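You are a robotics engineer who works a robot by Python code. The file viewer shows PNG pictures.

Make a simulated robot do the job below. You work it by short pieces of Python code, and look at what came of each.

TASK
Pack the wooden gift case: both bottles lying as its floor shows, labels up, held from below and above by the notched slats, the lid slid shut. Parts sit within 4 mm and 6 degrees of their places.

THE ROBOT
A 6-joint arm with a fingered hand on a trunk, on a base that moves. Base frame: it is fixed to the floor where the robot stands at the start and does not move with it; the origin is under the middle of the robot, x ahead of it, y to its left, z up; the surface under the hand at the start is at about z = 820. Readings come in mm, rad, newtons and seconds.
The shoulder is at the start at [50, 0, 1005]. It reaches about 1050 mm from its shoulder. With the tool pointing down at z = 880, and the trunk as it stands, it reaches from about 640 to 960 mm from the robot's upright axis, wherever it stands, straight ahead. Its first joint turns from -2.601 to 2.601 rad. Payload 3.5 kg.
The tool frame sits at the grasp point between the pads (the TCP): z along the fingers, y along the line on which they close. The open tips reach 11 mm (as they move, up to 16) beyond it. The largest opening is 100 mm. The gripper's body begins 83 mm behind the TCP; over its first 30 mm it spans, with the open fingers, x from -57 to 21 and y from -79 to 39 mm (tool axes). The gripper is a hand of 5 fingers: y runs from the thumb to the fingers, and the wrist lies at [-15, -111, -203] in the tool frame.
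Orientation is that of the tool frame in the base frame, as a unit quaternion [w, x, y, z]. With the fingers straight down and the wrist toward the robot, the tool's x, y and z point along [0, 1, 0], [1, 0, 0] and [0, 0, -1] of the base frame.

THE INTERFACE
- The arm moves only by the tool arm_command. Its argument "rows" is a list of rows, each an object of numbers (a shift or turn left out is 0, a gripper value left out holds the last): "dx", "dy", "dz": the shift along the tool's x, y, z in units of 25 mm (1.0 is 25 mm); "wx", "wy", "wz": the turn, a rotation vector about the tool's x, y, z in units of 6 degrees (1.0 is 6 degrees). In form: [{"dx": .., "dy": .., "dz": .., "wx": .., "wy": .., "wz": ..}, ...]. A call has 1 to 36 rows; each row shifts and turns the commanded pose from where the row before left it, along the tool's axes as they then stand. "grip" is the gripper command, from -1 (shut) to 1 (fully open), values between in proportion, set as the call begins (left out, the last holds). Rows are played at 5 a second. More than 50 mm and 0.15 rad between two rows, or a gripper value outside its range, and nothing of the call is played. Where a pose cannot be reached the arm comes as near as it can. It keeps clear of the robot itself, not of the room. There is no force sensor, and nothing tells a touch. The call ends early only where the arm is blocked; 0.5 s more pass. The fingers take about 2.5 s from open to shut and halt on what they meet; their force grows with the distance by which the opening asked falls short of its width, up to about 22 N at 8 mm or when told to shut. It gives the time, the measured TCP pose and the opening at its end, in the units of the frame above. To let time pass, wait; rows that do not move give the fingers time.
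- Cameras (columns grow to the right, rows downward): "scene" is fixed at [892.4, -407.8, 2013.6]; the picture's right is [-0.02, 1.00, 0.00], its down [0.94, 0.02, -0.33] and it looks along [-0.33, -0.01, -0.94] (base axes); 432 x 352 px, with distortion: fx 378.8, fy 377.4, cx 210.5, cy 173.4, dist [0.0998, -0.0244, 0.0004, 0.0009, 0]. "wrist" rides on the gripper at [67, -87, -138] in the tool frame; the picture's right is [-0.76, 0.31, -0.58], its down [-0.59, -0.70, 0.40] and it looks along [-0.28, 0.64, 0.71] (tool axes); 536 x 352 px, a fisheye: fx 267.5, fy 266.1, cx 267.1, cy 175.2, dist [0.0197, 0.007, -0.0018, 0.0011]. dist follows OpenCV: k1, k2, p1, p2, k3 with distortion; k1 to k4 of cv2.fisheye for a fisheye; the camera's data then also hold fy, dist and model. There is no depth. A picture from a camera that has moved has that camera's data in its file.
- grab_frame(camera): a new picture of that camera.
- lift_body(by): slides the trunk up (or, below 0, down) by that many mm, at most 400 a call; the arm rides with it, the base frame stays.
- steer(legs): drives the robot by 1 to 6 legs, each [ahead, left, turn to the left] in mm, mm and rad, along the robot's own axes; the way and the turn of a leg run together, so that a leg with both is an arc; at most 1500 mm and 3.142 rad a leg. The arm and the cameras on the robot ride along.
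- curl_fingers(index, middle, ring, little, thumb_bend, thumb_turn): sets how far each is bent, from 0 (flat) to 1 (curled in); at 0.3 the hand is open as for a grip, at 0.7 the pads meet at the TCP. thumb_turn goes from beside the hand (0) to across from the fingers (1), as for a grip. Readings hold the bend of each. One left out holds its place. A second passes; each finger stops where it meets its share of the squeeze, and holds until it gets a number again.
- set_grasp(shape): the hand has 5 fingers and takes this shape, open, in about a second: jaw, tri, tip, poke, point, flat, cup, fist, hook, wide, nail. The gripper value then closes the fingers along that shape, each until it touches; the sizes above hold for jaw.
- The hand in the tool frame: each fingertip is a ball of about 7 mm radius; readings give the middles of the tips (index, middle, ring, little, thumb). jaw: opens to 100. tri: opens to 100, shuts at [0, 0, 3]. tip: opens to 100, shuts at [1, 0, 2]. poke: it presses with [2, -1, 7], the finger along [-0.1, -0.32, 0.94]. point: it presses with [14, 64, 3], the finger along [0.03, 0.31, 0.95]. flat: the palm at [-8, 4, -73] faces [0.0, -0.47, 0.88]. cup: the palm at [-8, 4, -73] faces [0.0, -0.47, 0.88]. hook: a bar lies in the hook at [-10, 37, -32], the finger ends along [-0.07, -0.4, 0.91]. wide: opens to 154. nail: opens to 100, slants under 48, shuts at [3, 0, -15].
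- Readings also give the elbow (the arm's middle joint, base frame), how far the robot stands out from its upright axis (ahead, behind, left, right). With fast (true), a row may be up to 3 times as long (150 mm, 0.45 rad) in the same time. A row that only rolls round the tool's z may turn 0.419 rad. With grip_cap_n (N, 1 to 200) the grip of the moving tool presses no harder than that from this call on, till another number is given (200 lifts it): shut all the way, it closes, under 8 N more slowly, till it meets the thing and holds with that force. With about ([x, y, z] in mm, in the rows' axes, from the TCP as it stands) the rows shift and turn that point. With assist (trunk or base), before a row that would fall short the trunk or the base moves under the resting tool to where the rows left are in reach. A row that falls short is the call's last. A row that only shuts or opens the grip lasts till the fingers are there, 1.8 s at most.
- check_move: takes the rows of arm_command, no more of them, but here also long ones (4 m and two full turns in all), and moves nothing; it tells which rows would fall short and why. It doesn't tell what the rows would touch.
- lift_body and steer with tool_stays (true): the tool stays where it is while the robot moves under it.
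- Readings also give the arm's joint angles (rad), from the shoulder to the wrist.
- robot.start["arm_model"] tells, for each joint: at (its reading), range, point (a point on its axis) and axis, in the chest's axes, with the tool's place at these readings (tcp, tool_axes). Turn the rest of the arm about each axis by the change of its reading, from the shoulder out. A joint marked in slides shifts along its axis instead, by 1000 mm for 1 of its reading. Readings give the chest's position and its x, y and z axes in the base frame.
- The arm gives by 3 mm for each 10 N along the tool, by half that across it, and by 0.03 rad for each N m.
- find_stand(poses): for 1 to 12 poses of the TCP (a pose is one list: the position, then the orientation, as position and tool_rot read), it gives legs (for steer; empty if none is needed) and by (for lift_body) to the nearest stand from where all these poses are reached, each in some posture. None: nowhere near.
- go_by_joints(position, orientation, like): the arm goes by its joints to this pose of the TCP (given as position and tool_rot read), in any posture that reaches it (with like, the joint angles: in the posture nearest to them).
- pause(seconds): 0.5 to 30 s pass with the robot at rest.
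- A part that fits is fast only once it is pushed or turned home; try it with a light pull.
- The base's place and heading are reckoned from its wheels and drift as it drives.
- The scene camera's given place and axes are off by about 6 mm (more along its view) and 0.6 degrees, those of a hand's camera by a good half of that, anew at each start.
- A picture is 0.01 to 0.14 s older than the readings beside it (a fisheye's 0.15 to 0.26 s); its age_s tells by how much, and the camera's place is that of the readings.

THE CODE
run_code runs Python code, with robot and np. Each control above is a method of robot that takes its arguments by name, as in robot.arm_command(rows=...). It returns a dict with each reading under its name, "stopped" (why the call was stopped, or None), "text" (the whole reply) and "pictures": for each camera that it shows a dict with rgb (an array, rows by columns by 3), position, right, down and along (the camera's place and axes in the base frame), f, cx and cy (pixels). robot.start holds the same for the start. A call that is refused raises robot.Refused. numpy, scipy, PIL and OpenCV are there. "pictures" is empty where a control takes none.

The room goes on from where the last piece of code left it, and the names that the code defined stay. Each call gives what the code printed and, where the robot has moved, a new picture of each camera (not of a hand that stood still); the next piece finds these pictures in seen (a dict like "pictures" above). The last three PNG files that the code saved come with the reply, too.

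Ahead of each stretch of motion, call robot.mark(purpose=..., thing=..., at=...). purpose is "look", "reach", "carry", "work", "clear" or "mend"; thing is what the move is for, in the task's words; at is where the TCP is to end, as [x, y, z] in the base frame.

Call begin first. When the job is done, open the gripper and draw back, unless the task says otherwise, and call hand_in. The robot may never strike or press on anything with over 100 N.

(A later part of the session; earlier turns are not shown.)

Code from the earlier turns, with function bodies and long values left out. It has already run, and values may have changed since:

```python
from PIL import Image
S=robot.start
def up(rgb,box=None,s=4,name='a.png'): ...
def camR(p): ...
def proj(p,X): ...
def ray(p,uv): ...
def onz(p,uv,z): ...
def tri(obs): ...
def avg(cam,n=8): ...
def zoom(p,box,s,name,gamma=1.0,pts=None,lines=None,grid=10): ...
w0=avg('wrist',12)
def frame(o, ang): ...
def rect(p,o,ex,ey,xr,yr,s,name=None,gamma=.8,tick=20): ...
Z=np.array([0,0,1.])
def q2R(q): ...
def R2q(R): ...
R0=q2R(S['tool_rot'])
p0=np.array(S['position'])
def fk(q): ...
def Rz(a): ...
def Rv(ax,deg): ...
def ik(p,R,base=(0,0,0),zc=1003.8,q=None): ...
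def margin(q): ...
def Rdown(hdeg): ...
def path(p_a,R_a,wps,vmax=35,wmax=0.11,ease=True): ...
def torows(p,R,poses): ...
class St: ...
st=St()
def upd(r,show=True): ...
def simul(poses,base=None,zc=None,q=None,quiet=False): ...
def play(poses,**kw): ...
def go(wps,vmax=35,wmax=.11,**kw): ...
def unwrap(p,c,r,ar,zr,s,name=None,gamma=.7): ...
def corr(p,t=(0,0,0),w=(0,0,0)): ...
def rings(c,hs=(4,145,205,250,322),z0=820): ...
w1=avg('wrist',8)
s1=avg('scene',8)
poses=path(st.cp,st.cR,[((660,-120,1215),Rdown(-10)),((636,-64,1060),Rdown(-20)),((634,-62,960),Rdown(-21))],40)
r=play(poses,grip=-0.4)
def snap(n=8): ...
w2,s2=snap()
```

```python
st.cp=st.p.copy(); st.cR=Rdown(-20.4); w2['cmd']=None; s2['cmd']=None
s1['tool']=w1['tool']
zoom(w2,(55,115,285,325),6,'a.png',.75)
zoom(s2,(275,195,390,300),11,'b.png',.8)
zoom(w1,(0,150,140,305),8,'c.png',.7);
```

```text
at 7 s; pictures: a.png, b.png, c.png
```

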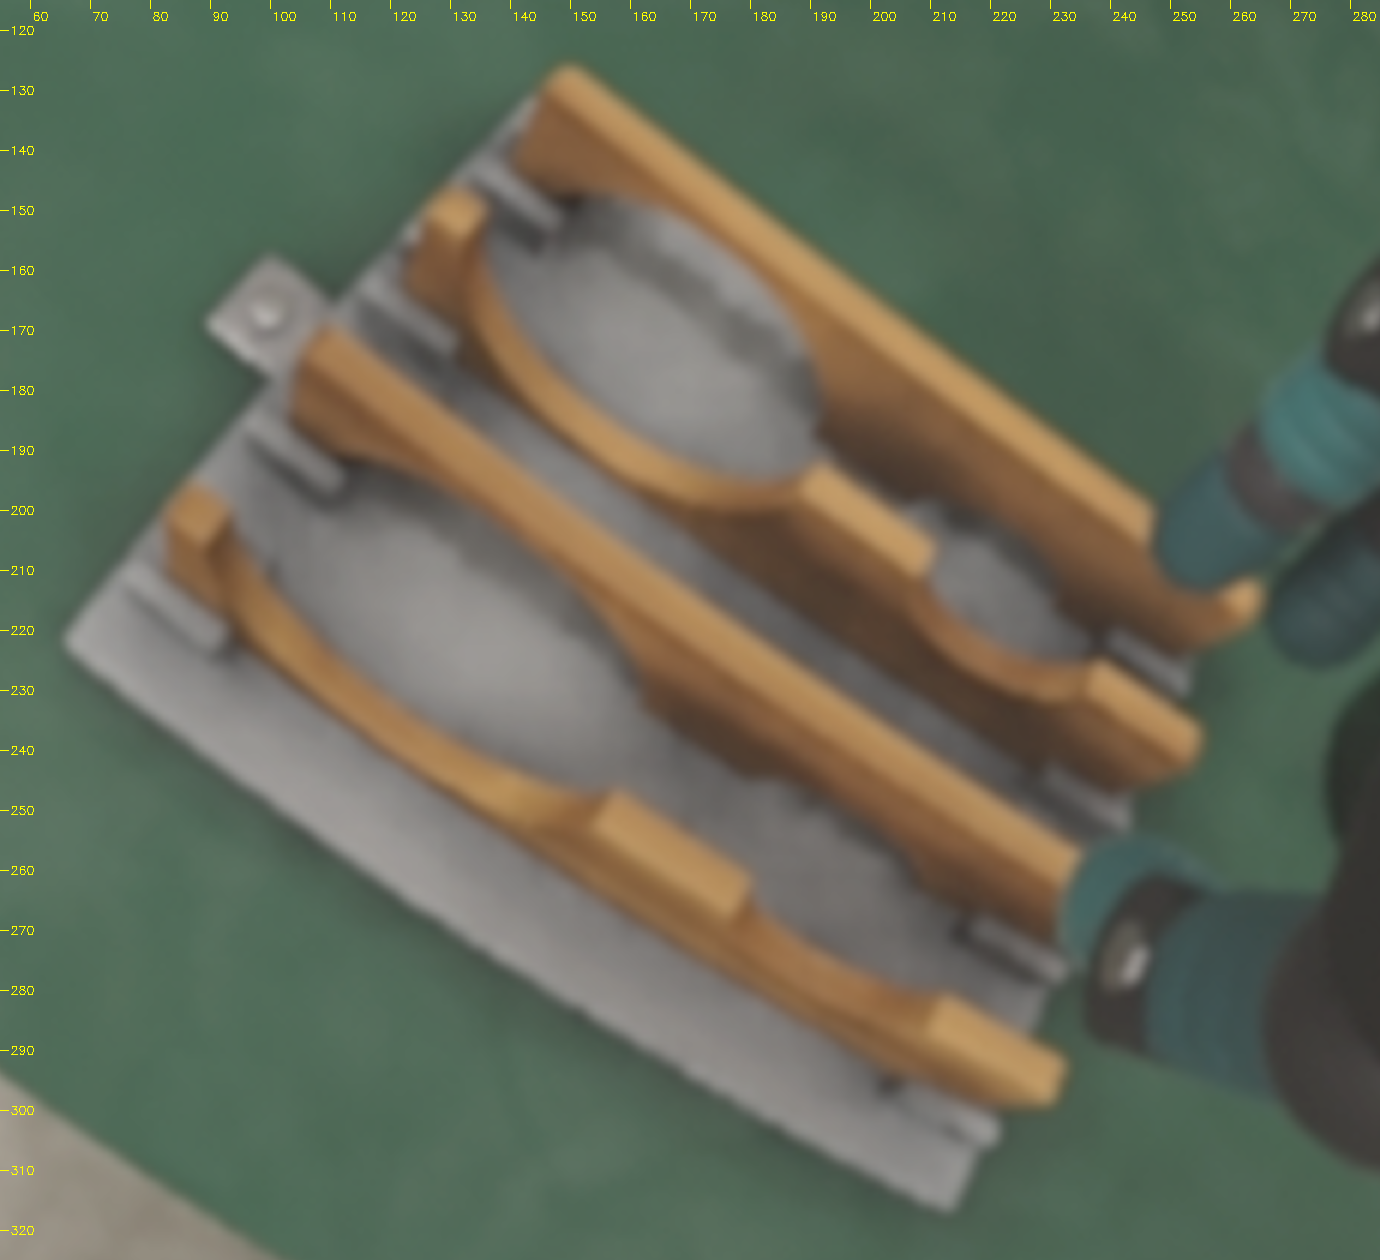

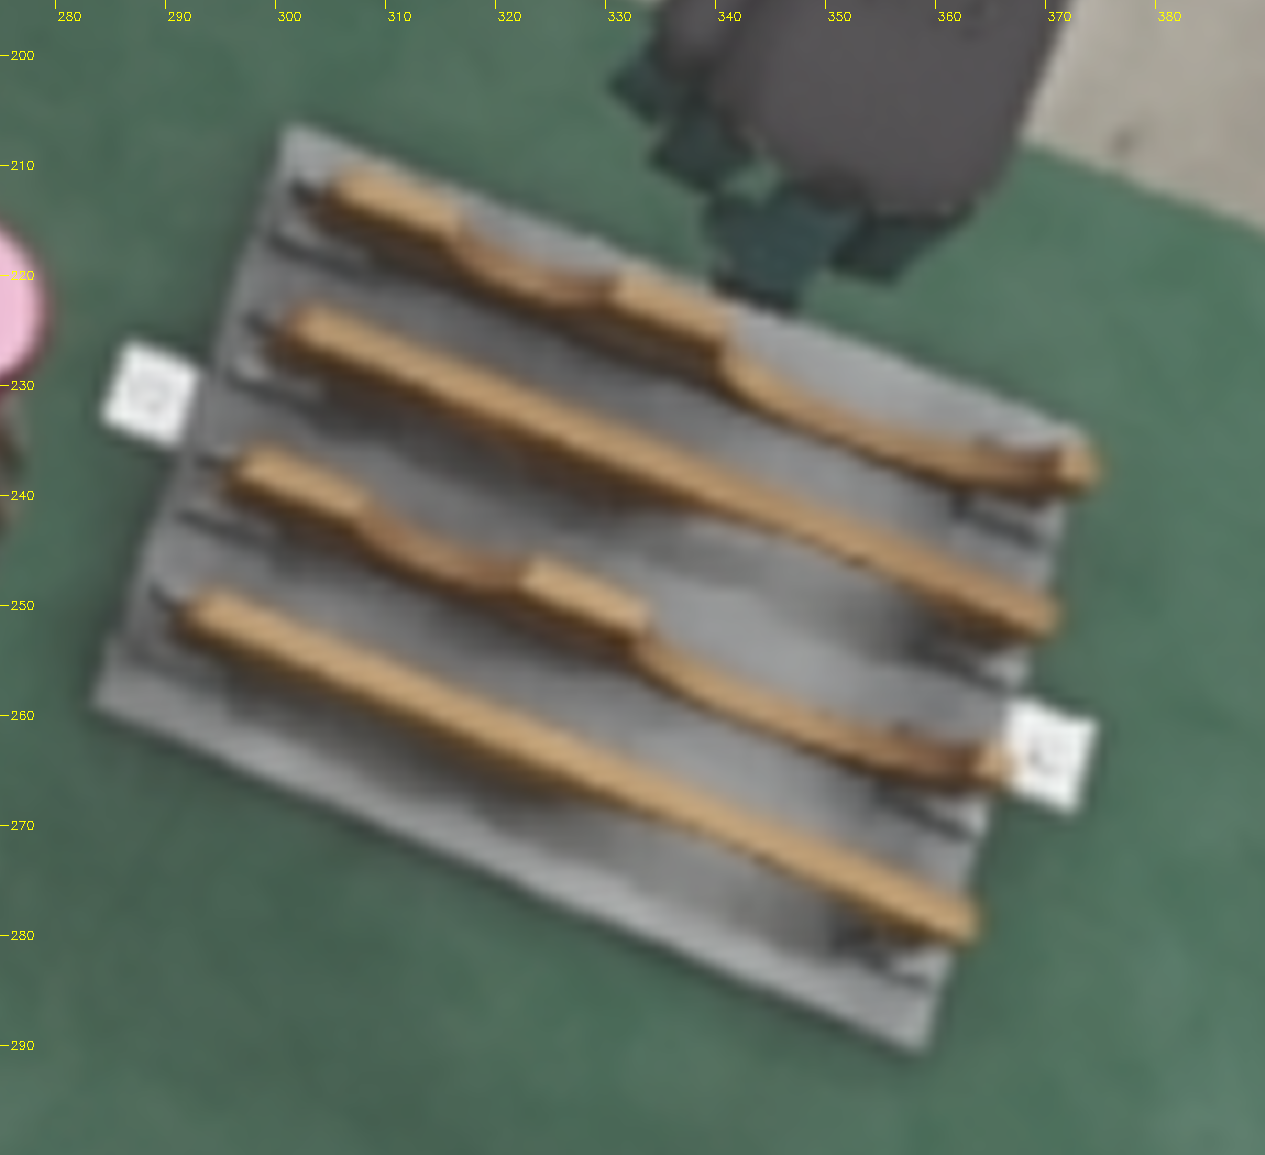

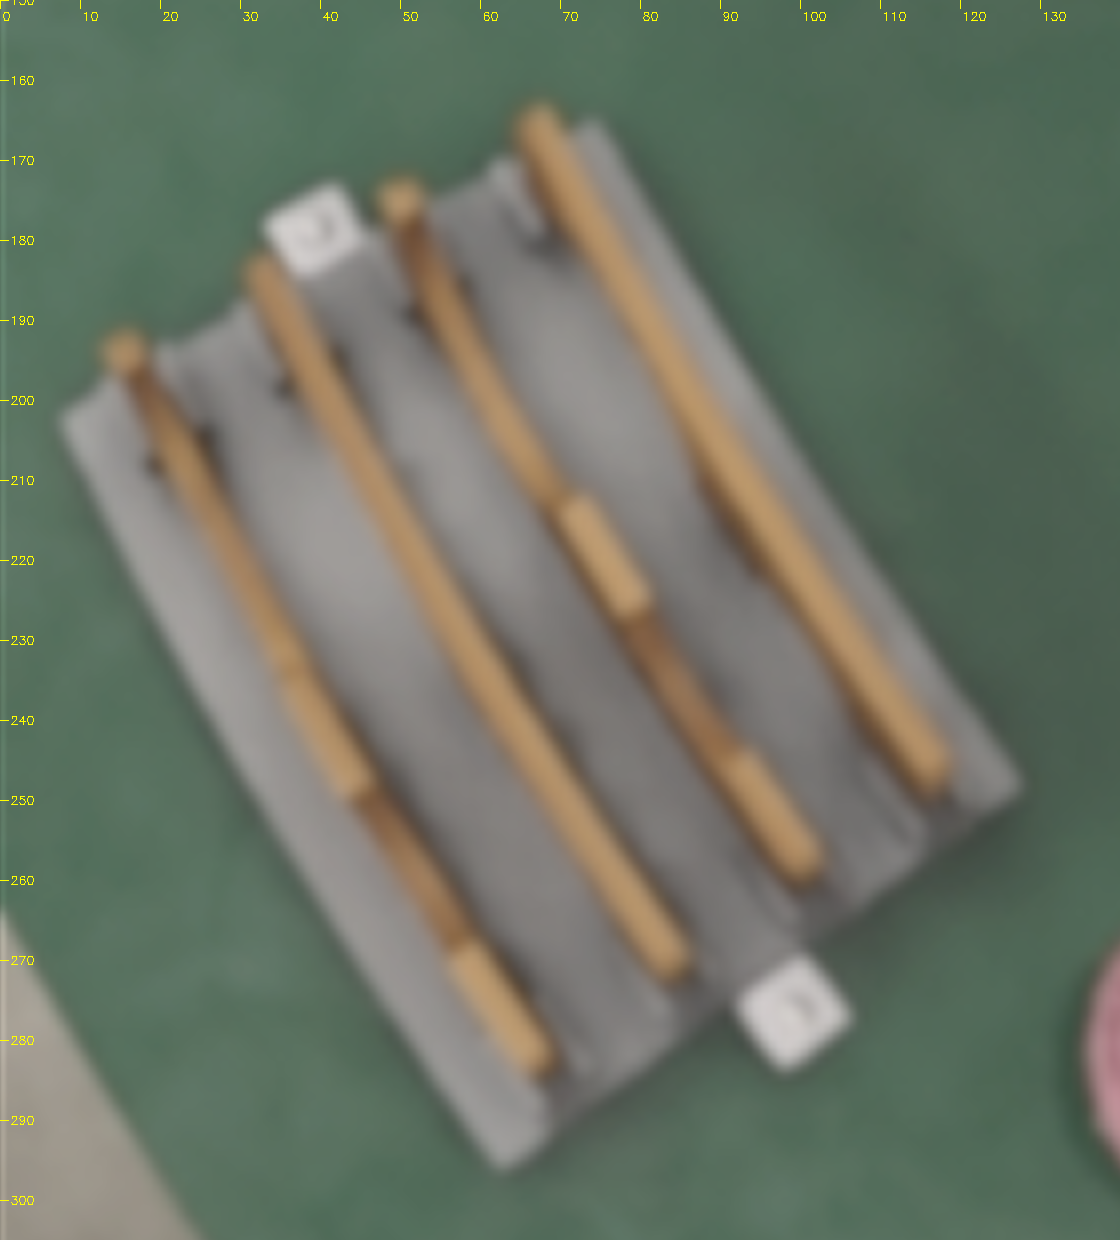

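```python
from scipy.ndimage import map_coordinates, gaussian_filter1d
PV={}; PM={}; PS={}
def par(n,v,s): PV[n]=float(v); PM[n]=float(v); PS[n]=float(s)
for k in 'xyz': par('wt'+k,0,4); par('ww'+k,0,.4); par('st'+k,0,10 if k=='z' else 6); par('sw'+k,0,.6)
VW={}
def addview(n,p,sp=1.0,sr=.12,station=None):
    VW[n]=p; p['station']=station
    if p['model']=='fisheye':
        for k in 'xyz': par(n+'t'+k,0,sp); par(n+'w'+k,0,sr)
def g3(P,n): return np.array([P[n+'x'],P[n+'y'],P[n+'z']])
def rv(w):
    w=np.radians(w); t=np.linalg.norm(w)
    if t<1e-12: return np.eye(3)
    k=w/t; K=np.array([[0,-k[2],k[1]],[k[2],0,-k[0]],[-k[1],k[0],0]]); return np.eye(3)+np.sin(t)*K+(1-np.cos(t))*K@K
def stT(P,s):
    # odometry frame of a station -> world
    if s is None: return np.eye(3),np.zeros(3)
    c=STC[s]; Rs=rv(g3(P,s+'w')); return Rs,c+g3(P,s+'t')-Rs@c
STC={}
def toolpose(n,P=None):
    P=PV if P is None else P; p=VW[n]; tp,tR=p['tool']; Rs,ts=stT(P,p['station'])
    return Rs@(tp+g3(P,n+'t'))+ts,Rs@rv(g3(P,n+'w'))@tR
def cam(n,P=None):
    P=PV if P is None else P; p=VW[n]; q=dict(p); C=camR(p); pos=p['position']
    if p['model']=='fisheye':
        tp,tR=p['tool']; tp2,tR2=toolpose(n,P); D=tR2@tR.T; pos=tp2+D@(pos-tp); C=C@D.T; k='w'
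    else: k='s'
    q['position']=pos+g3(P,k+'t')@C; q['right'],q['down'],q['along']=rv(g3(P,k+'w')).T@C; return q
OB={}
def opt(key,view,fn,uv,s=.6): OB[key]=('p',view,fn,np.array(uv,float),s)
def oedge(key,view,fn,uvs,s=.5):
    p=VW[view]; OB[key]=('e',view,fn,ray(p,uvs)@camR(p).T,s)
def resid(P,keys=None,split=False):
    cs={}; out={}
    for k,(t,vn,fn,d,s) in OB.items():
        if keys is not None and k not in keys: continue
        if t=='f': out[k]=np.atleast_1d(fn(P))/s; continue
        if vn not in cs: cs[vn]=cam(vn,P)
        c=cs[vn]
        if t=='p': out[k]=(proj(c,fn(P))[0]-d)/s
        elif t=='c': out[k]=np.atleast_1d(fn(P,c))/s
        else:
            A,B=fn(P); n=np.cross(A-c['position'],B-c['position']); n=camR(c)@n/np.linalg.norm(n); out[k]=d@n*c['f']/s
    return out if split else np.concatenate(list(out.values()))
class Rec(dict):
    def __getitem__(s,k): s.used.add(k); return dict.__getitem__(s,k)
def solve(free=None,it=4,quiet=False):
    dep={}
    for k in OB:
        Rr=Rec(PV); Rr.used=set(); resid(Rr,[k]); dep[k]=Rr.used
    names=[n for n in PV if PS[n]>0 and any(n in d for d in dep.values()) and (free is None or free(n))]
    use={n:[k for k in OB if n in dep[k]] for n in names}
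    for _ in range(it):
        r0=resid(PV,split=True); off={}; i=0
        for k,x in r0.items(): off[k]=slice(i,i+len(x)); i+=len(x)
        r=np.concatenate(list(r0.values())); J=np.zeros((i,len(names)))
        for j,n in enumerate(names):
            P=dict(PV); P[n]+=1e-3
            for k,x in resid(P,set(use[n]),True).items(): J[off[k],j]=(x-r0[k])/1e-3
        w=1/np.sqrt(1+(r/2)**2); sg=np.array([PS[n] for n in names]); x=np.array([PV[n]-PM[n] for n in names])
        H=J.T@(J*w[:,None])+np.diag(1/sg**2); dx=-np.linalg.solve(H,J.T@(w*r)+x/sg**2)
        for n,d in zip(names,dx): PV[n]+=d
    global SD; SD=dict(zip(names,np.sqrt(np.diag(np.linalg.inv(H)))))
    rr=resid(PV,split=True)
    if not quiet:
        print('rms',np.sqrt(np.mean(np.concatenate(list(rr.values()))**2)).round(2),'worst',[(k,np.sqrt(np.mean(x**2)).round(1)) for k,x in sorted(rr.items(),key=lambda kv:-np.mean(kv[1]**2))[:6]])
def show(*pre): print('  '.join('%s=%.2f±%.2f'%(n,PV[n],SD.get(n,0)) for n in PV if n.startswith(pre)))
def findedge(key,view,fn,t0=.1,t1=.9,n=4,rad=2.5,ch=None,pol=0,s=.5,minmag=3):
    c=cam(view); A,B=fn(PV); im=c['rgb'].astype(float); uv=[]
    ts=np.linspace(t0,t1,n+1); o=np.arange(-rad-1.5,rad+1.51,.125)
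    for a,b in zip(ts[:-1],ts[1:]):
        q=proj(c,A+np.outer(np.linspace(a,b,9),B-A)); d=q[-1]-q[0]; nn=np.array([-d[1],d[0]])/np.linalg.norm(d)
        if q.min()<3 or q[:,0].max()>im.shape[1]-4 or q[:,1].max()>im.shape[0]-4: continue
        pts=q[:,None,:]+o[None,:,None]*nn
        prof=np.stack([map_coordinates(im[...,k],[pts[...,1],pts[...,0]],order=1).mean(0) for k in range(3)],1)
        gr=gaussian_filter1d(prof,4,axis=0,order=1,mode='nearest')*8
        m=np.linalg.norm(gr,axis=1) if ch is None else (np.abs(gr@np.array(ch)) if pol==0 else pol*(gr@np.array(ch)))
        m=np.where(np.abs(o)<=rad,m,-1e9); i=m.argmax()
        if m[i]<minmag or abs(o[i])>rad-.2: continue
        uv.append(q[4]+o[i]*nn)
    if uv: oedge(key,view,fn,uv,s)
    else: OB.pop(key,None)
    return uv
for n,p in dict(w0=w0,w1=w1,w2=w2,s=s2).items(): addview(n,p)
par('zt',820,10); par('rk_x',700,30); par('rk_y',-75,30); par('rk_a',-21,5); par('rk_h',6,2); par('rk_L',115,10); par('rk_W',90,10); par('rk_tab',128,10); par('rk_tz',3,2)
par('sl_L',105,5); par('sl_T',5,2); par('sl_Hl',45,10); par('sl_Hu',45,10)
for k,x in zip('abcd',(-72,-25,6,96)): par('sl_'+k,x,6)
for i in range(4): par('s%d_u'%i,0,2); par('s%d_v'%i,-63+42*i,3); par('s%d_a'%i,0,.4)
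def F(P,n,x,y,z):
    a=np.radians(P[n+'_a']); return np.array([P[n+'_x']-x*np.sin(a)+y*np.cos(a),P[n+'_y']+x*np.cos(a)+y*np.sin(a),P['zt']+z])
def SL(P,i,x,y,dz=0):
    x={'L':P['sl_L'],'-L':-P['sl_L']}.get(x) if x in('L','-L') else (P['sl_'+x] if isinstance(x,str) else x)
    return F(P,'rk',x+P['s%d_u'%i],y*P['sl_T']+P['s%d_v'%i]-x*np.radians(P['s%d_a'%i]),P['rk_h']+P['sl_Hu' if i%2 else 'sl_Hl']+dz)
pl=lambda a,b:(lambda P:F(P,'rk',a*P['rk_L'],b*P['rk_W'],P['rk_h']))
tab=lambda a:(lambda P:F(P,'rk',a*P['rk_tab'],0,P['rk_tz']))
sp=lambda i,x,y=0:(lambda P:SL(P,i,x,y))
man={'s':[(pl(-1,-1),(301.3,206)),(pl(-1,1),(283.3,259.3)),(pl(1,1),(359,290.8)),(tab(1),(370.3,263.7)),(tab(-1),(288.6,230.7)),(sp(3,'-L'),(292.5,250.1)),(sp(3,'L'),(363.7,278.8)),(sp(2,'-L'),(296.8,237)),(sp(2,'L'),(366.7,265)),(sp(2,'b'),(322.7,247.2)),(sp(2,'c'),(333.6,251.3)),(sp(1,'-L'),(301.2,224.2)),(sp(1,'L'),(371,251)),(sp(0,'-L'),(305.5,211.5)),(sp(0,'L'),(375,237.3))],
'w0':[(pl(-1,1),(144.8,227)),(pl(1,1),(74.8,114.7)),(pl(-1,-1),(49.5,296.8)),(tab(1),(25.5,130.8)),(tab(-1),(102.7,267.8)),(sp(3,'-L'),(130.8,222.5)),(sp(3,'L'),(64.5,107.3)),(sp(2,'-L'),(106.8,239.8)),(sp(2,'L'),(39.5,117.5)),(sp(2,'b'),(75.8,190.5)),(sp(2,'c'),(65.7,171.3)),(sp(1,'-L'),(81,256.8)),(sp(1,'L'),(14,128.8)),(sp(0,'-L'),(54.8,275.8)),(sp(0,'b'),(23,222.3)),(sp(0,'a'),(40.3,253.3)),(sp(2,'a'),(93.7,218.3))],
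'w1':[(pl(-1,1),(128,248)),(pl(1,1),(74.2,164.4)),(pl(-1,-1),(62.6,296.6)),(pl(1,-1),(7.2,202.2)),(tab(1),(39.2,178.8)),(tab(-1),(99.2,276.7)),(sp(3,'-L'),(117.3,247.3)),(sp(3,'L'),(67,163.2)),(sp(2,'-L'),(101,258.8)),(sp(2,'L'),(49.5,172.6)),(sp(2,'b'),(79.6,226)),(sp(2,'c'),(71.8,212.3)),(sp(1,'-L'),(84.6,271)),(sp(0,'-L'),(67.8,283.3)),(sp(0,'L'),(14.8,191.6)),(sp(0,'b'),(45,249))],
'w2':[(pl(1,-1),(65.5,222)),(pl(-1,-1),(213.6,317.3)),(tab(1),(99.6,168)),(sp(3,'L'),(148,127.3)),(sp(2,'-L'),(254,239)),(sp(2,'L'),(129,147.8)),(sp(2,'b'),(209.8,208.2)),(sp(2,'c'),(190,194.2)),(sp(2,'a'),(237.5,227.5)),(sp(1,'L'),(107.5,171.3)),(sp(0,'L'),(85,197.8)),(sp(0,'-L'),(231.6,295.3)),(sp(0,'a'),(211,283.7)),(sp(0,'b'),(178.8,264)),(sp(0,'c'),(156,249.8))]}
for vn,L in man.items():
    for j,(fn,uv) in enumerate(L): opt('m%s_%d'%(vn,j),vn,fn,uv,.6)
solve(); show('wt','ww','st','sw','zt','rk','sl','s0','s1','s2','s3'); show('w0','w1','w2')
for n in ('w0','w2'):
    tp,tR=toolpose(n); ft=S['fingertips'] if n=='w0' else w2['r']['fingertips']; print(proj(cam(n),tp+np.array(ft)@tR.T))
```

```text
rms 0.51 worst [('mw2_4', np.float64(1.7)), ('mw0_7', np.float64(1.1)), ('mw0_2', np.float64(0.9)), ('mw2_2', np.float64(0.9)), ('ms_14', np.float64(0.8)), ('mw1_7', np.float64(0.8))]
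wtx=1.75±3.32  wwx=-0.11±0.27  stx=-0.25±5.21  swx=0.10±0.29  wty=-0.54±3.37  wwy=0.16±0.22  sty=0.01±5.31  swy=-0.43±0.29  wtz=0.36±3.37  wwz=0.03±0.25  stz=2.26±6.57  swz=0.10±0.32  zt=815.99±4.65  rk_x=700.36±3.31  rk_y=-58.32±3.14  rk_a=-21.03±0.31  rk_h=6.69±1.59  rk_L=115.46±0.73  rk_W=90.39±0.60  rk_tab=127.62±0.84  rk_tz=2.15±1.60  sl_L=103.50±0.58  sl_T=5.00±2.00  sl_Hl=51.73±1.40  sl_Hu=51.50±1.64  sl_a=-71.71±0.64  sl_b=-26.32±0.47  sl_c=5.12±0.50  sl_d=96.00±0.00  s0_u=-0.26±0.47  s0_v=-62.41±0.56  s0_a=-0.02±0.20  s1_u=-0.29±0.59  s1_v=-20.02±0.57  s1_a=-0.04±0.22  s2_u=-0.25±0.47  s2_v=22.36±0.47  s2_a=-0.16±0.20  s3_u=-0.23±0.61  s3_v=63.99±0.70  s3_a=-0.51±0.23
w0tx=-0.05±0.82  w0wx=-0.01±0.11  w0ty=-0.09±0.81  w0wy=0.02±0.11  w0tz=-0.15±0.85  w0wz=-0.02±0.10  w1tx=0.25±0.88  w1wx=0.02±0.10  w1ty=0.23±0.86  w1wy=-0.02±0.11  w1tz=0.12±0.93  w1wz=0.01±0.10  w2tx=-0.19±0.92  w2wx=-0.01±0.12  w2ty=-0.15±0.93  w2wy=0.00±0.12  w2tz=0.09±0.89  w2wz=-0.01±0.10
[[276.74 164.37]
 [289.37 177.57]
 [307.69 187.16]
 [338.62 192.1 ]
 [223.23 309.81]]
[[254.64 192.7 ]
 [274.49 206.5 ]
 [322.97 251.23]
 [345.29 254.78]
 [242.82 254.16]]
at 7 s; pictures: none, as the robot has not moved
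```

```python
par('tipf',0,2.5); par('tipt',0,2.5)
def tipfn(vn,ft,dirv,k):
    dirv=np.array(dirv,float)/np.linalg.norm(dirv)
    def f(P):
        tp,tR=toolpose(vn,P); return tp+tR@(np.array(ft)+dirv*P[k])
    return f
ft=S['fingertips']
for j,uv in enumerate([(275.3,171.5),(289,185),(307,194)]): opt('tip0_%d'%j,'w0',tipfn('w0',ft[j],(0,.12,1),'tipf'),uv,2.5)
opt('tip0_t','w0',tipfn('w0',ft[4],(0,0,1),'tipt'),(221,317),2.5)
ft=w2['r']['fingertips']
for j,uv in enumerate([(255.5,204),(275,218)]): opt('tip2_%d'%j,'w2',tipfn('w2',ft[j],(0,-.45,1),'tipf'),uv,2.5)
opt('tip2_t','w2',tipfn('w2',ft[4],(0,.4,1),'tipt'),(244,266),2.5)
PS['zt']=4
solve(); show('wt','ww','st','sw','zt','rk','sl','tip')
print({k:v.round(1) for k,v in resid(PV,split=True).items() if k.startswith('tip')})
def slat_lines(P,i):
    L=[]
    segs=[('-L','L')] if i%2 else [('-L','a'),('b','c'),('d','L')]
    for a,b in segs: L.append([SL(P,i,a,-1),SL(P,i,b,-1),SL(P,i,b,1),SL(P,i,a,1),SL(P,i,a,-1)])
    return L
tp,tR=toolpose('w2')
zoom(cam('w2'),(55,115,300,325),6,'a.png',.75,lines=sum([slat_lines(PV,i) for i in range(4)],[]),pts=tp+np.array(ft)@tR.T)
mid=(SL(PV,0,'b',0)+SL(PV,0,'c',0))/2; print(mid)
o=F(PV,'rk',0,PV['s2_v']-5,PV['rk_h']); a=np.radians(PV['rk_a']); Ur=np.array([-np.sin(a),np.cos(a),0]); Vr=np.array([np.cos(a),np.sin(a),0])
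A=rect(cam('w2'),o,Ur,-Z,(-120,120),(-65,10),6,None,.6,10)
B=rect(cam('w2'),F(PV,'rk',0,PV['s3_v']-5,PV['rk_h']),Ur,-Z,(-120,120),(-65,10),6,None,.6,10)
Image.fromarray(np.vstack([A,B])).save('b.png')
```

```text
rms 0.53 worst [('mw2_4', np.float64(1.7)), ('mw0_7', np.float64(1.1)), ('mw2_2', np.float64(0.9)), ('tip0_t', np.float64(0.9)), ('mw0_2', np.float64(0.9)), ('mw1_7', np.float64(0.8))]
wtx=1.42±1.18  wwx=-0.05±0.27  stx=1.10±5.11  swx=-0.06±0.27  wty=-6.35±1.35  wwy=0.23±0.21  sty=1.18±5.24  swy=-0.32±0.27  wtz=0.94±2.31  wwz=-0.03±0.23  stz=3.73±6.13  swz=0.07±0.31  zt=819.68±2.75  rk_x=705.06±1.69  rk_y=-56.19±1.74  rk_a=-20.99±0.29  rk_h=6.76±1.55  rk_L=114.92±0.63  rk_W=89.99±0.53  rk_tab=127.04±0.74  rk_tz=2.16±1.57  sl_L=103.00±0.49  sl_T=5.00±2.00  sl_Hl=51.51±1.35  sl_Hu=51.23±1.61  sl_a=-71.33±0.59  sl_b=-26.17±0.46  sl_c=5.12±0.50  sl_d=96.00±0.00  tipf=0.86±1.57  tipt=0.46±2.08
{'tip0_0': array([0.4, 0.4]), 'tip0_1': array([-0.1,  0.2]), 'tip0_2': array([0. , 0.3]), 'tip0_t': array([0.9, 0.9]), 'tip2_0': array([-0.6, -0.8]), 'tip2_1': array([-0.5, -1. ]), 'tip2_t': array([-0.5, -1. ])}
[643.12 -43.96 877.95]
at 7 s; pictures: a.png, b.png
```

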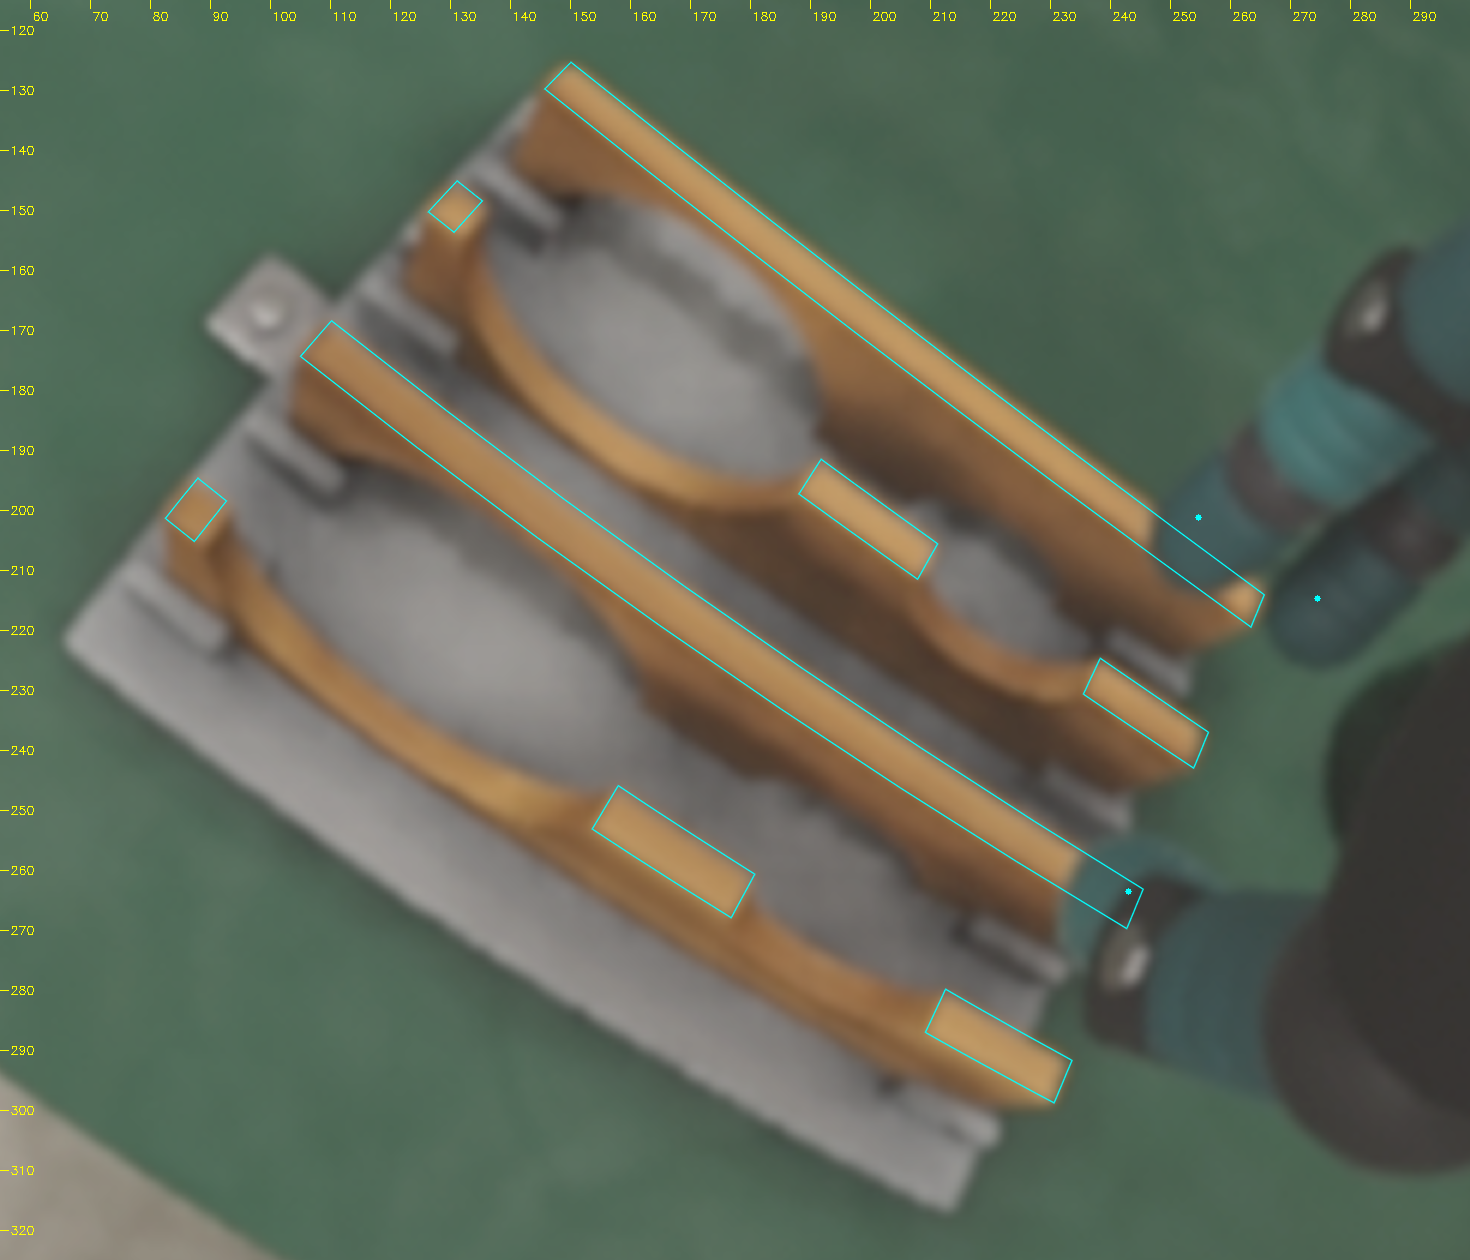

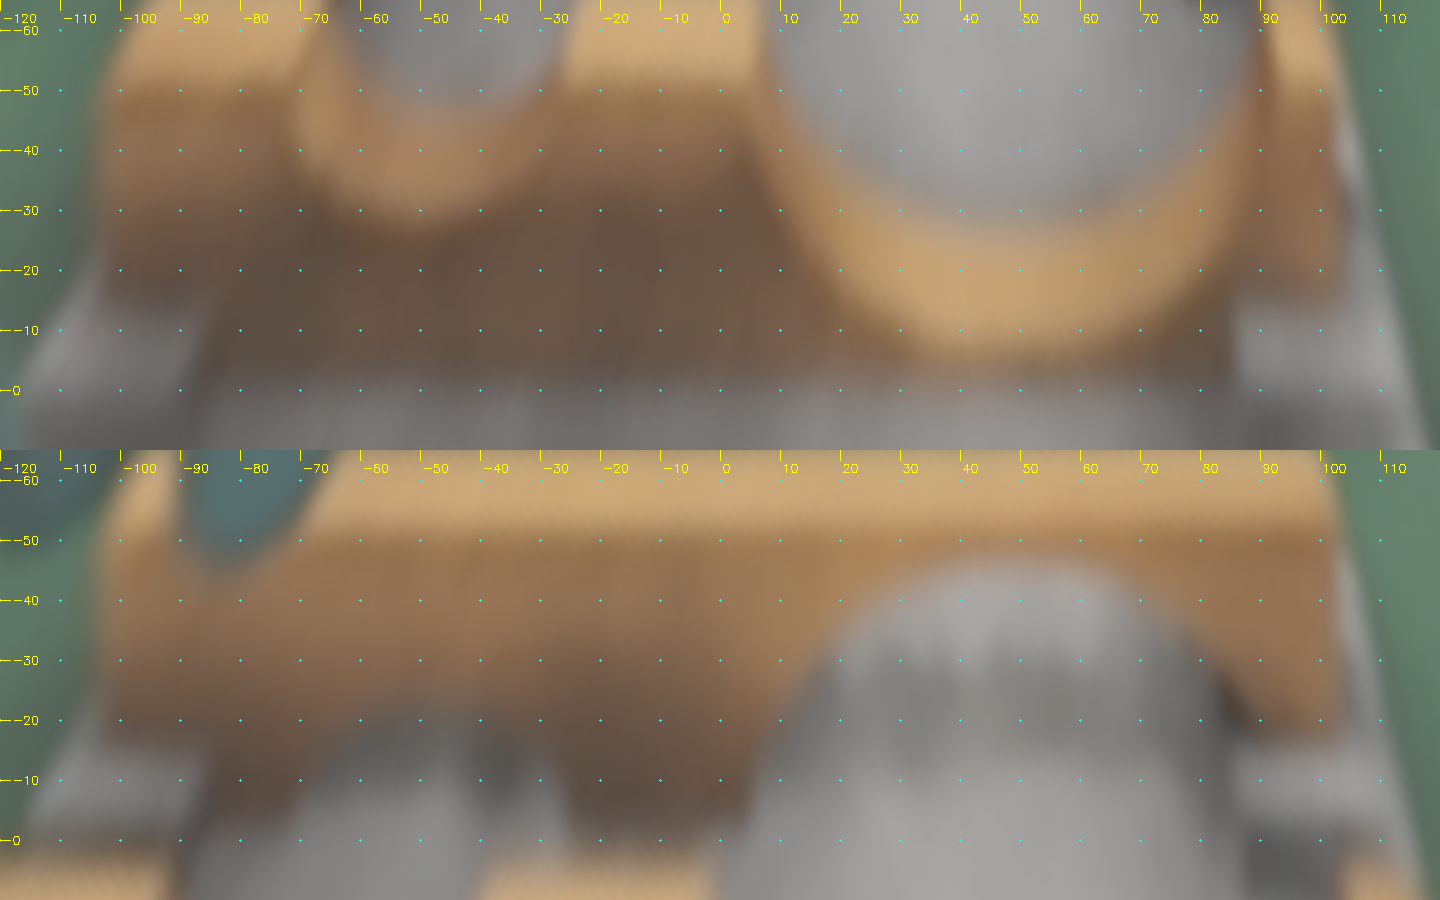

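```python
def play(poses,force=False,**kw):
    qs=simul(poses,quiet=True); m=np.min([margin(x) for x in qs],0)
    if not force and m.min()<0.02: print('NOT PLAYED, margins',m); return None
    rows=torows(st.cp,st.cR,poses)
    for i in range(0,len(rows),36):
        r=robot.arm_command(rows=rows[i:i+36],**kw); st.cp,st.cR=poses[min(i+36,len(rows))-1]
        bad=r['stopped'] is not None or any('reach' in k for k in r)
        upd(r,i+36>=len(rows) or bad)
        if bad: print('!!!',r['text']); st.cp=st.p.copy(); st.cR=st.R.copy(); break
    return r
def gv(gap): return gap/50-1
robot.mark(purpose='reach',thing='lower notched slat',at=[643,-44,871])
poses=path(st.cp,st.cR,[((648,-52,990),Rdown(-21)),((643.1,-44,903),Rdown(-21))],30)
print(simul(poses)[:,3].tolist())
r=play(poses,grip=gv(25))
if r:
    w3,s3=snap(); addview('w3',w3); tp,tR=toolpose('w3')
    zoom(cam('w3'),(0,60,380,352),4,'a.png',.75,lines=sum([slat_lines(PV,i) for i in range(4)],[]),pts=tp+np.array(r['fingertips'])@tR.T,grid=20)
```

```text
n 7 min margins [2.49 0.72 9.   0.03 2.59 0.99 2.54] min|q6| 0.78 end q [ 0.04  1.38  0.    0.02 -0.28 -0.78  0.46] max step [0.01 0.05 0.   0.   0.02 0.05 0.03]
[0.007708255612406519, 0.010626248381270334, 0.012260753937530157, 0.013224662063974392, 0.014656428322164333, 0.015590322735112317, 0.015889130129435266]
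t 9.0 stopped None pos [643.8 -45.8 905. ] err [ 0.7 -1.8  2. ] rot err deg [-0.13  0.19  0.22] gap 25.1
 q [0.042, 1.382, 0.0, 0.014, -0.274, -0.784, 0.454] chest [-1.3, -0.1, 1199.9] base [-3.2, 2.3, -0.001]
 tips [[9.6, 20.0, 4.1], [-8.6, 20.0, 4.5], [-22.6, -16.4, -41.1], [-33.7, -15.6, -47.8], [-0.5, -20.9, 2.1]] bend [0.59, 0.6, 0.94, 0.96, 0.59, 1.0]
at 9 s; pictures: scene, wrist, a.png
```

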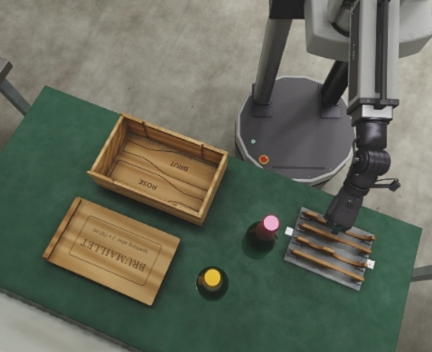

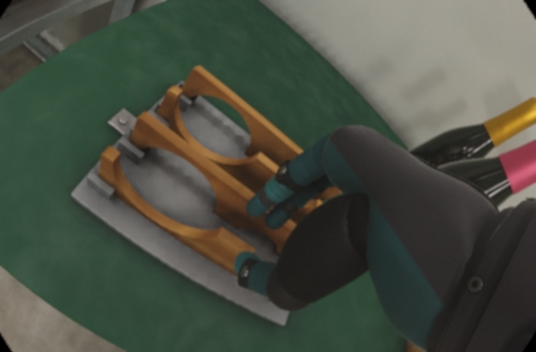

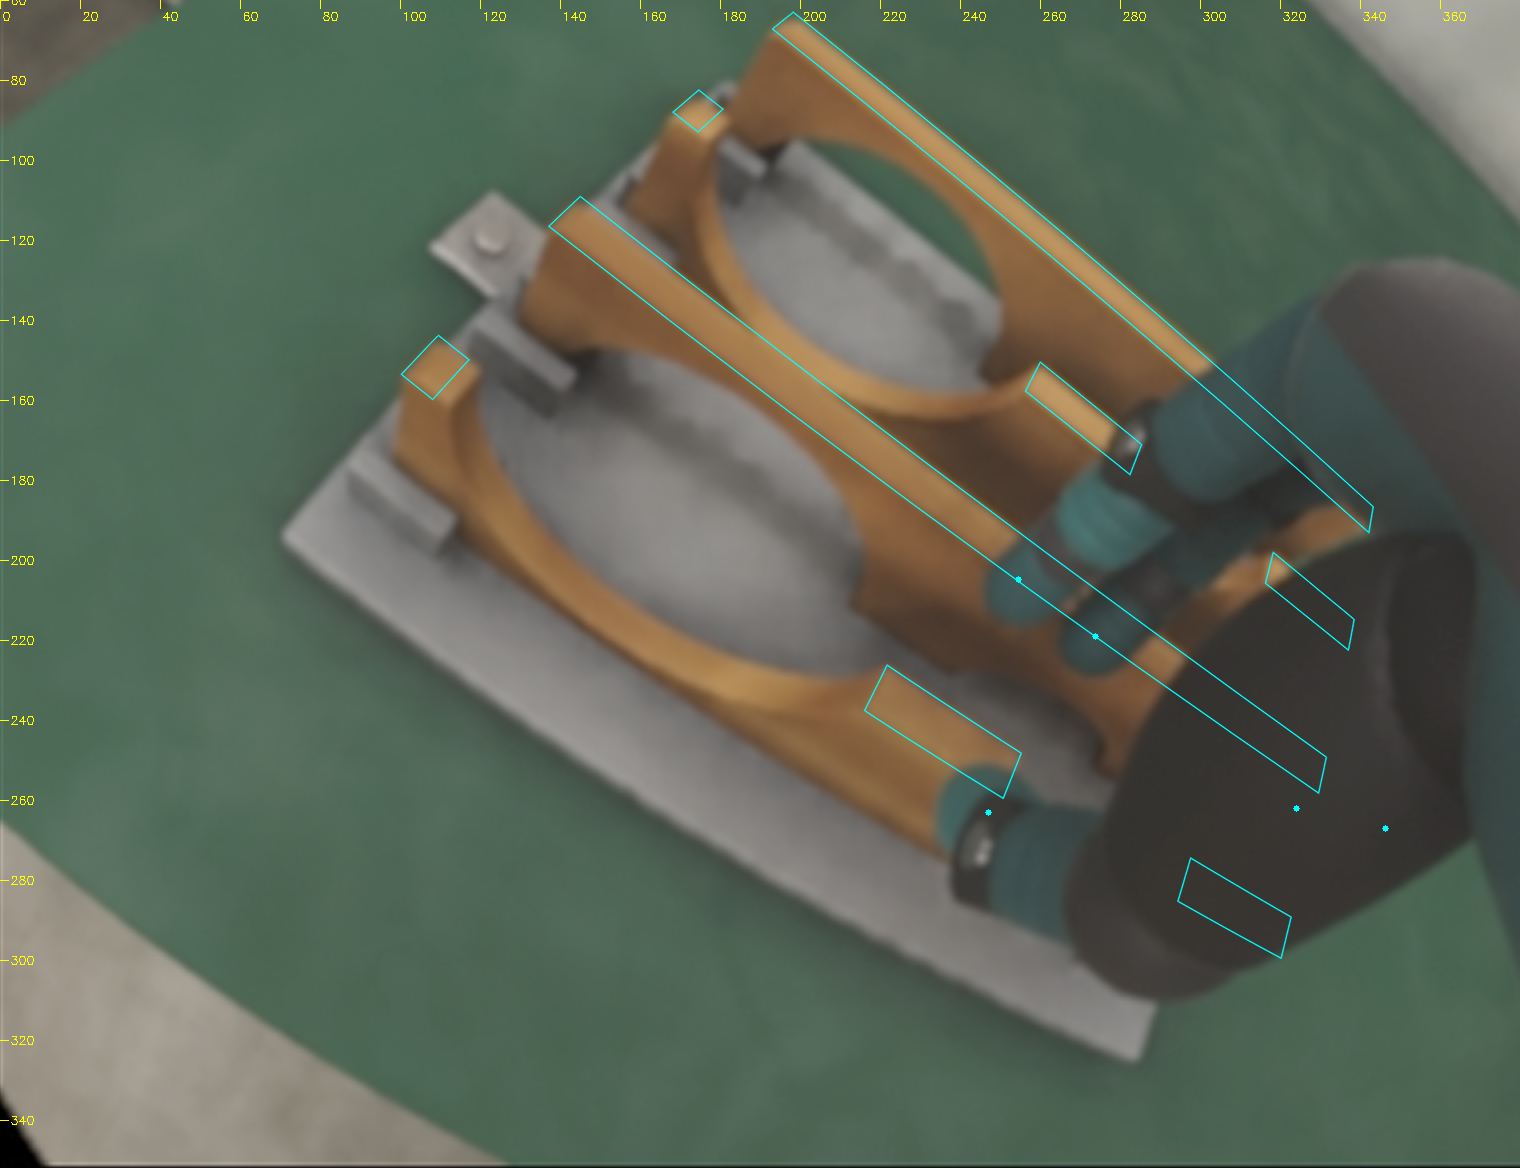

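```python
RG_=(1,-1,0); LUM=(.33,.34,.33)
se=lambda i,a,b,y:(lambda P:(SL(P,i,a,y),SL(P,i,b,y)))
sv=lambda i,a,y:(lambda P:(SL(P,i,a,y),SL(P,i,a,y,-30)))
st_=lambda i,a:(lambda P:(SL(P,i,a,-1),SL(P,i,a,1)))
pe=lambda a,b:(lambda P:(pl(*a)(P),pl(*b)(P)))
for vn,t0 in (('w2',.2),('w3',.45)):
    findedge(vn+'s3f',vn,se(3,'-L','L',1),t0,.97); findedge(vn+'s3n',vn,se(3,'-L','L',-1),t0,.97,ch=LUM)
    findedge(vn+'s1f',vn,se(1,'-L','L',1),t0+.1,.97); findedge(vn+'s1n',vn,se(1,'-L','L',-1),t0+.1,.97,ch=LUM)
    findedge(vn+'s0f',vn,se(0,'b','c',1),.2,.8,2); findedge(vn+'s2f',vn,se(2,'b','c',1),.4,.9,1); findedge(vn+'s2n',vn,se(2,'b','c',-1),.4,.9,1)
    findedge(vn+'pn',vn,pe((-1,-1),(1,-1)),.05,.95); findedge(vn+'pe',vn,pe((1,-1),(1,1)),.01,.1,1)
    for i in (0,2,3): findedge(vn+'v%d'%i,vn,sv(i,'L',-1),.15,.6,1,ch=(1,0,-1))
findedge('w3pe2','w3',pe((-1,-1),(-1,1)),.02,.08,1); findedge('w3s0e','w3',st_(0,'L'),.25,.75,1)
opt('w3tab','w3',tab(1),(123,120),.8)
for vn in ('w0','w1','s'):
    for i in (1,3):
        for y in (-1,1): findedge('%ss%d%d'%(vn,i,y),vn,se(i,'-L','L',y),.1,.9,rad=1.5,ch=LUM,s=.8) if vn!='w0' or (i,y)!=(3,-1) else None
solve(); show('wt','ww','st','sw','zt','rk','sl','s0','w3')
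mid=(SL(PV,0,'b',0)+SL(PV,0,'c',0))/2; tp,tR=toolpose('w3'); print(mid,tp,tR.T@(mid-tp), 'heading',np.degrees(np.arctan2(tR[1,1],tR[0,1])))
```

```text
rms 0.54 worst [('w3s1f', np.float64(2.0)), ('mw2_4', np.float64(1.6)), ('mw0_7', np.float64(1.2)), ('mw2_2', np.float64(1.0)), ('mw0_2', np.float64(1.0)), ('tip0_t', np.float64(0.9))]
wtx=1.38±1.11  wwx=-0.07±0.24  stx=0.98±5.10  swx=-0.04±0.27  wty=-6.41±1.28  wwy=0.26±0.17  sty=1.73±5.20  swy=-0.34±0.27  wtz=0.65±2.26  wwz=0.01±0.20  stz=2.44±5.75  swz=0.10±0.30  zt=819.25±2.48  rk_x=705.36±1.30  rk_y=-56.32±1.49  rk_a=-21.06±0.27  rk_h=6.52±1.47  rk_L=114.94±0.50  rk_W=90.22±0.42  rk_tab=126.98±0.60  rk_tz=2.30±1.49  sl_L=103.16±0.38  sl_T=4.72±0.10  sl_Hl=51.58±0.89  sl_Hu=51.94±0.92  sl_a=-71.48±0.53  sl_b=-26.27±0.43  sl_c=4.99±0.47  sl_d=96.00±0.00  s0_u=-0.15±0.36  s0_v=-62.36±0.44  s0_a=-0.01±0.17  w3tx=-0.57±0.76  w3wx=0.04±0.11  w3ty=0.37±0.76  w3wy=-0.02±0.11  w3tz=0.76±0.78  w3wz=-0.02±0.10
[643.29 -43.98 877.35] [643.23 -45.43 905.76] [ 1.44 -0.39 28.41] heading -20.796954442394217
at 9 s; pictures: none, as the robot has not moved
```

```python
r=go([(st.cp+np.array([0,0.8,-35.5]),st.cR)],15)
r=robot.arm_command(rows=[{}],grip=-1,grip_cap_n=15); upd(r)
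w4,s4=snap(); addview('w4',w4); tp,tR=toolpose('w4')
zoom(cam('w4'),(40,40,380,352),4,'a.png',.75,lines=sum([slat_lines(PV,i) for i in range(4)],[]),pts=tp+np.array(r['fingertips'])@tR.T,grid=20);
```

```text
t 10.4 stopped None pos [643.1 -43.3 867.7] err [ 0.  -0.1  0.2] rot err deg [-0.19  0.28  0.22] gap 25.1
 q [0.04, 1.312, 0.0, 0.023, -0.295, -0.717, 0.485] chest [-1.3, -0.1, 1199.9] base [-3.2, 2.3, -0.001]
 tips [[9.6, 20.0, 4.1], [-8.6, 20.0, 4.5], [-22.6, -16.4, -41.1], [-33.7, -15.6, -47.8], [-0.5, -20.9, 2.1]] bend [0.59, 0.6, 0.94, 0.96, 0.59, 1.0]
t 11.7 stopped None pos [643.  -43.5 867.8] err [-0.1 -0.3  0.3] rot err deg [-0.19  0.28  0.22] gap 12.7
 q [0.04, 1.312, 0.0, 0.023, -0.295, -0.717, 0.485] chest [-1.3, -0.1, 1199.9] base [-3.2, 2.3, -0.001]
 tips [[9.5, 12.7, 2.9], [-7.5, 10.1, 3.3], [-22.6, -16.4, -41.1], [-33.7, -15.6, -47.8], [-0.3, -13.7, 2.4]] bend [0.68, 0.68, 0.94, 0.96, 0.65, 1.0]
at 12 s; pictures: scene, wrist, a.png
```

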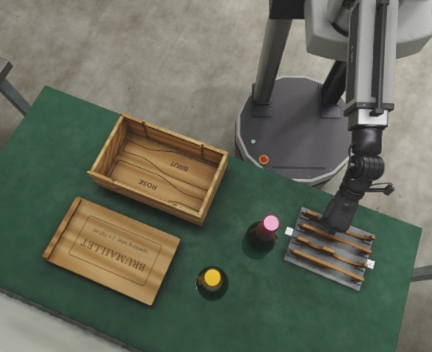

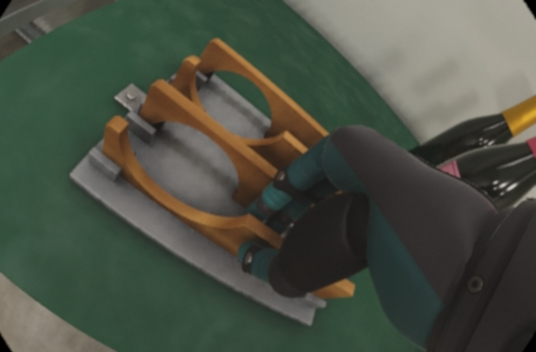

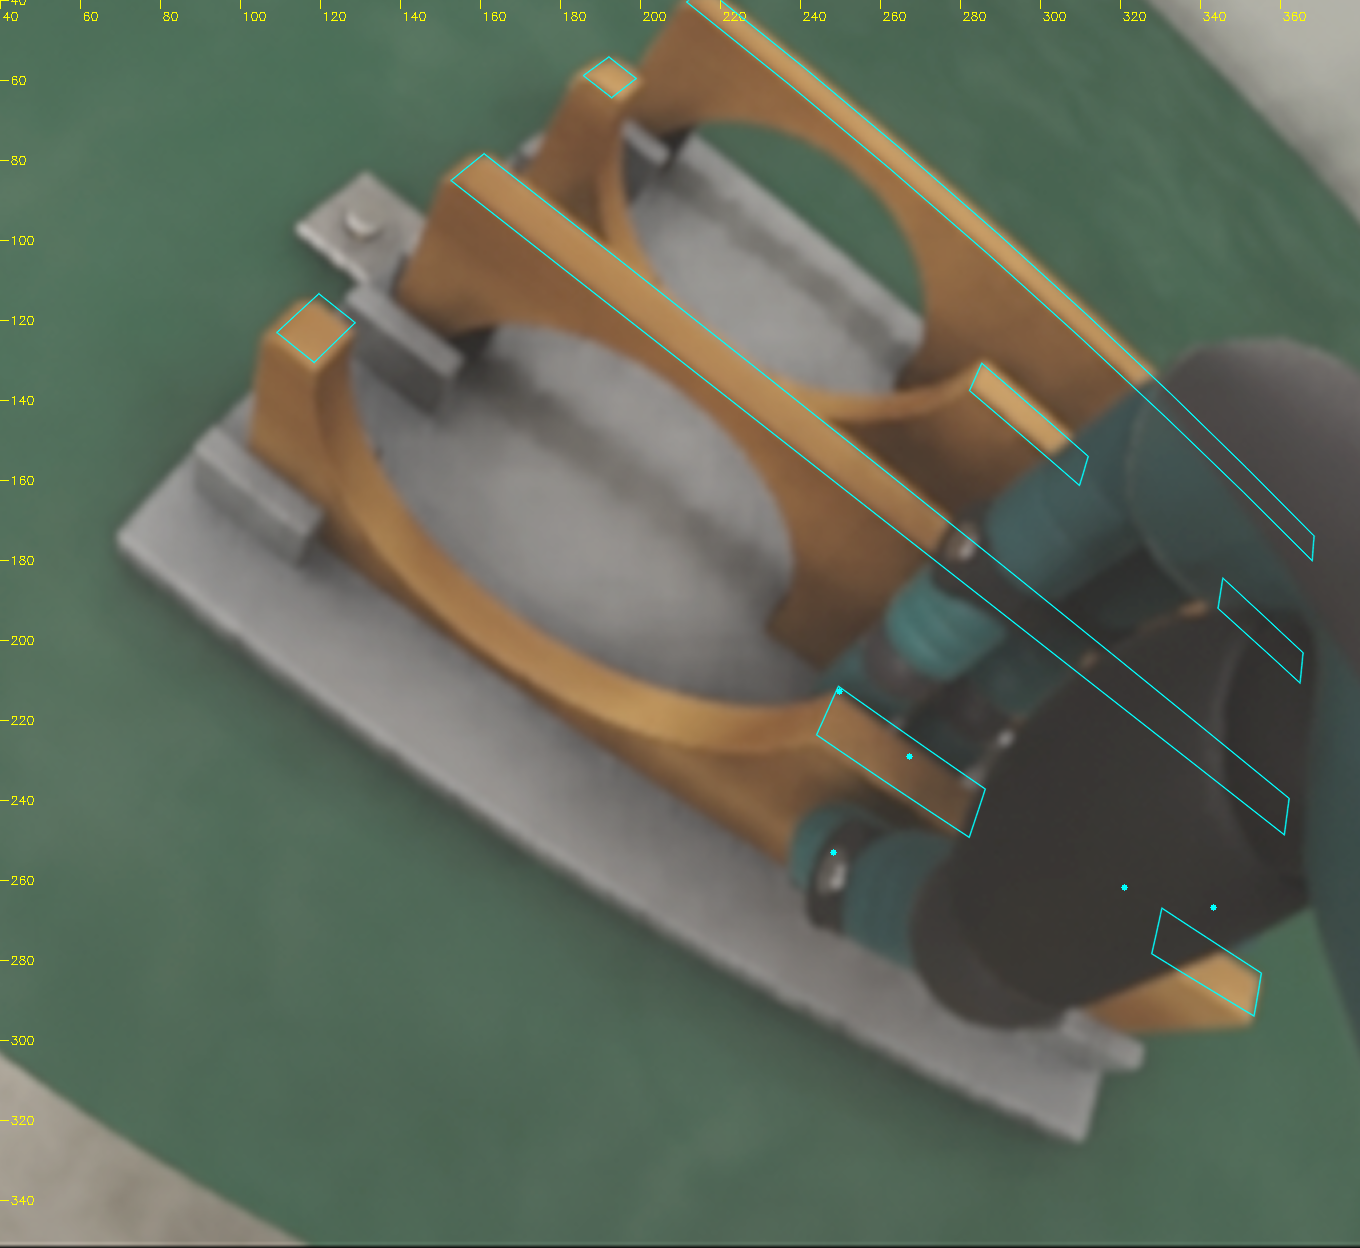

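```python
robot.mark(purpose='carry',thing='lower notched slat',at=[442,-667,875])
r=go([(st.cp+np.array([0,0,25]),st.cR),(st.cp+np.array([0,-2,75]),st.cR)],18)
w5,s5=snap(); addview('w5',w5); tp,tR=toolpose('w5')
d=tp-toolpose('w4')[0]
zoom(cam('w5'),(60,80,380,352),4.5,'a.png',.75,lines=[np.array(L)+d for L in slat_lines(PV,0)],grid=20);
```

```text
t 13.6 stopped None pos [644.1 -47.2 943. ] err [ 1.  -2.   0.5] rot err deg [-0.13  0.19  0.22] gap 9.3
 q [0.044, 1.461, 0.0, 0.009, -0.253, -0.86, 0.422] chest [-1.3, -0.1, 1199.9] base [-3.2, 2.3, -0.001]
 tips [[7.3, 12.1, 3.5], [-10.6, 7.4, 3.1], [-23.1, -20.0, -54.1], [-32.1, -17.1, -62.0], [0.9, -9.0, 2.1]] bend [0.68, 0.7, 1.0, 1.0, 0.67, 1.0]
at 14 s; pictures: scene, wrist, a.png
```

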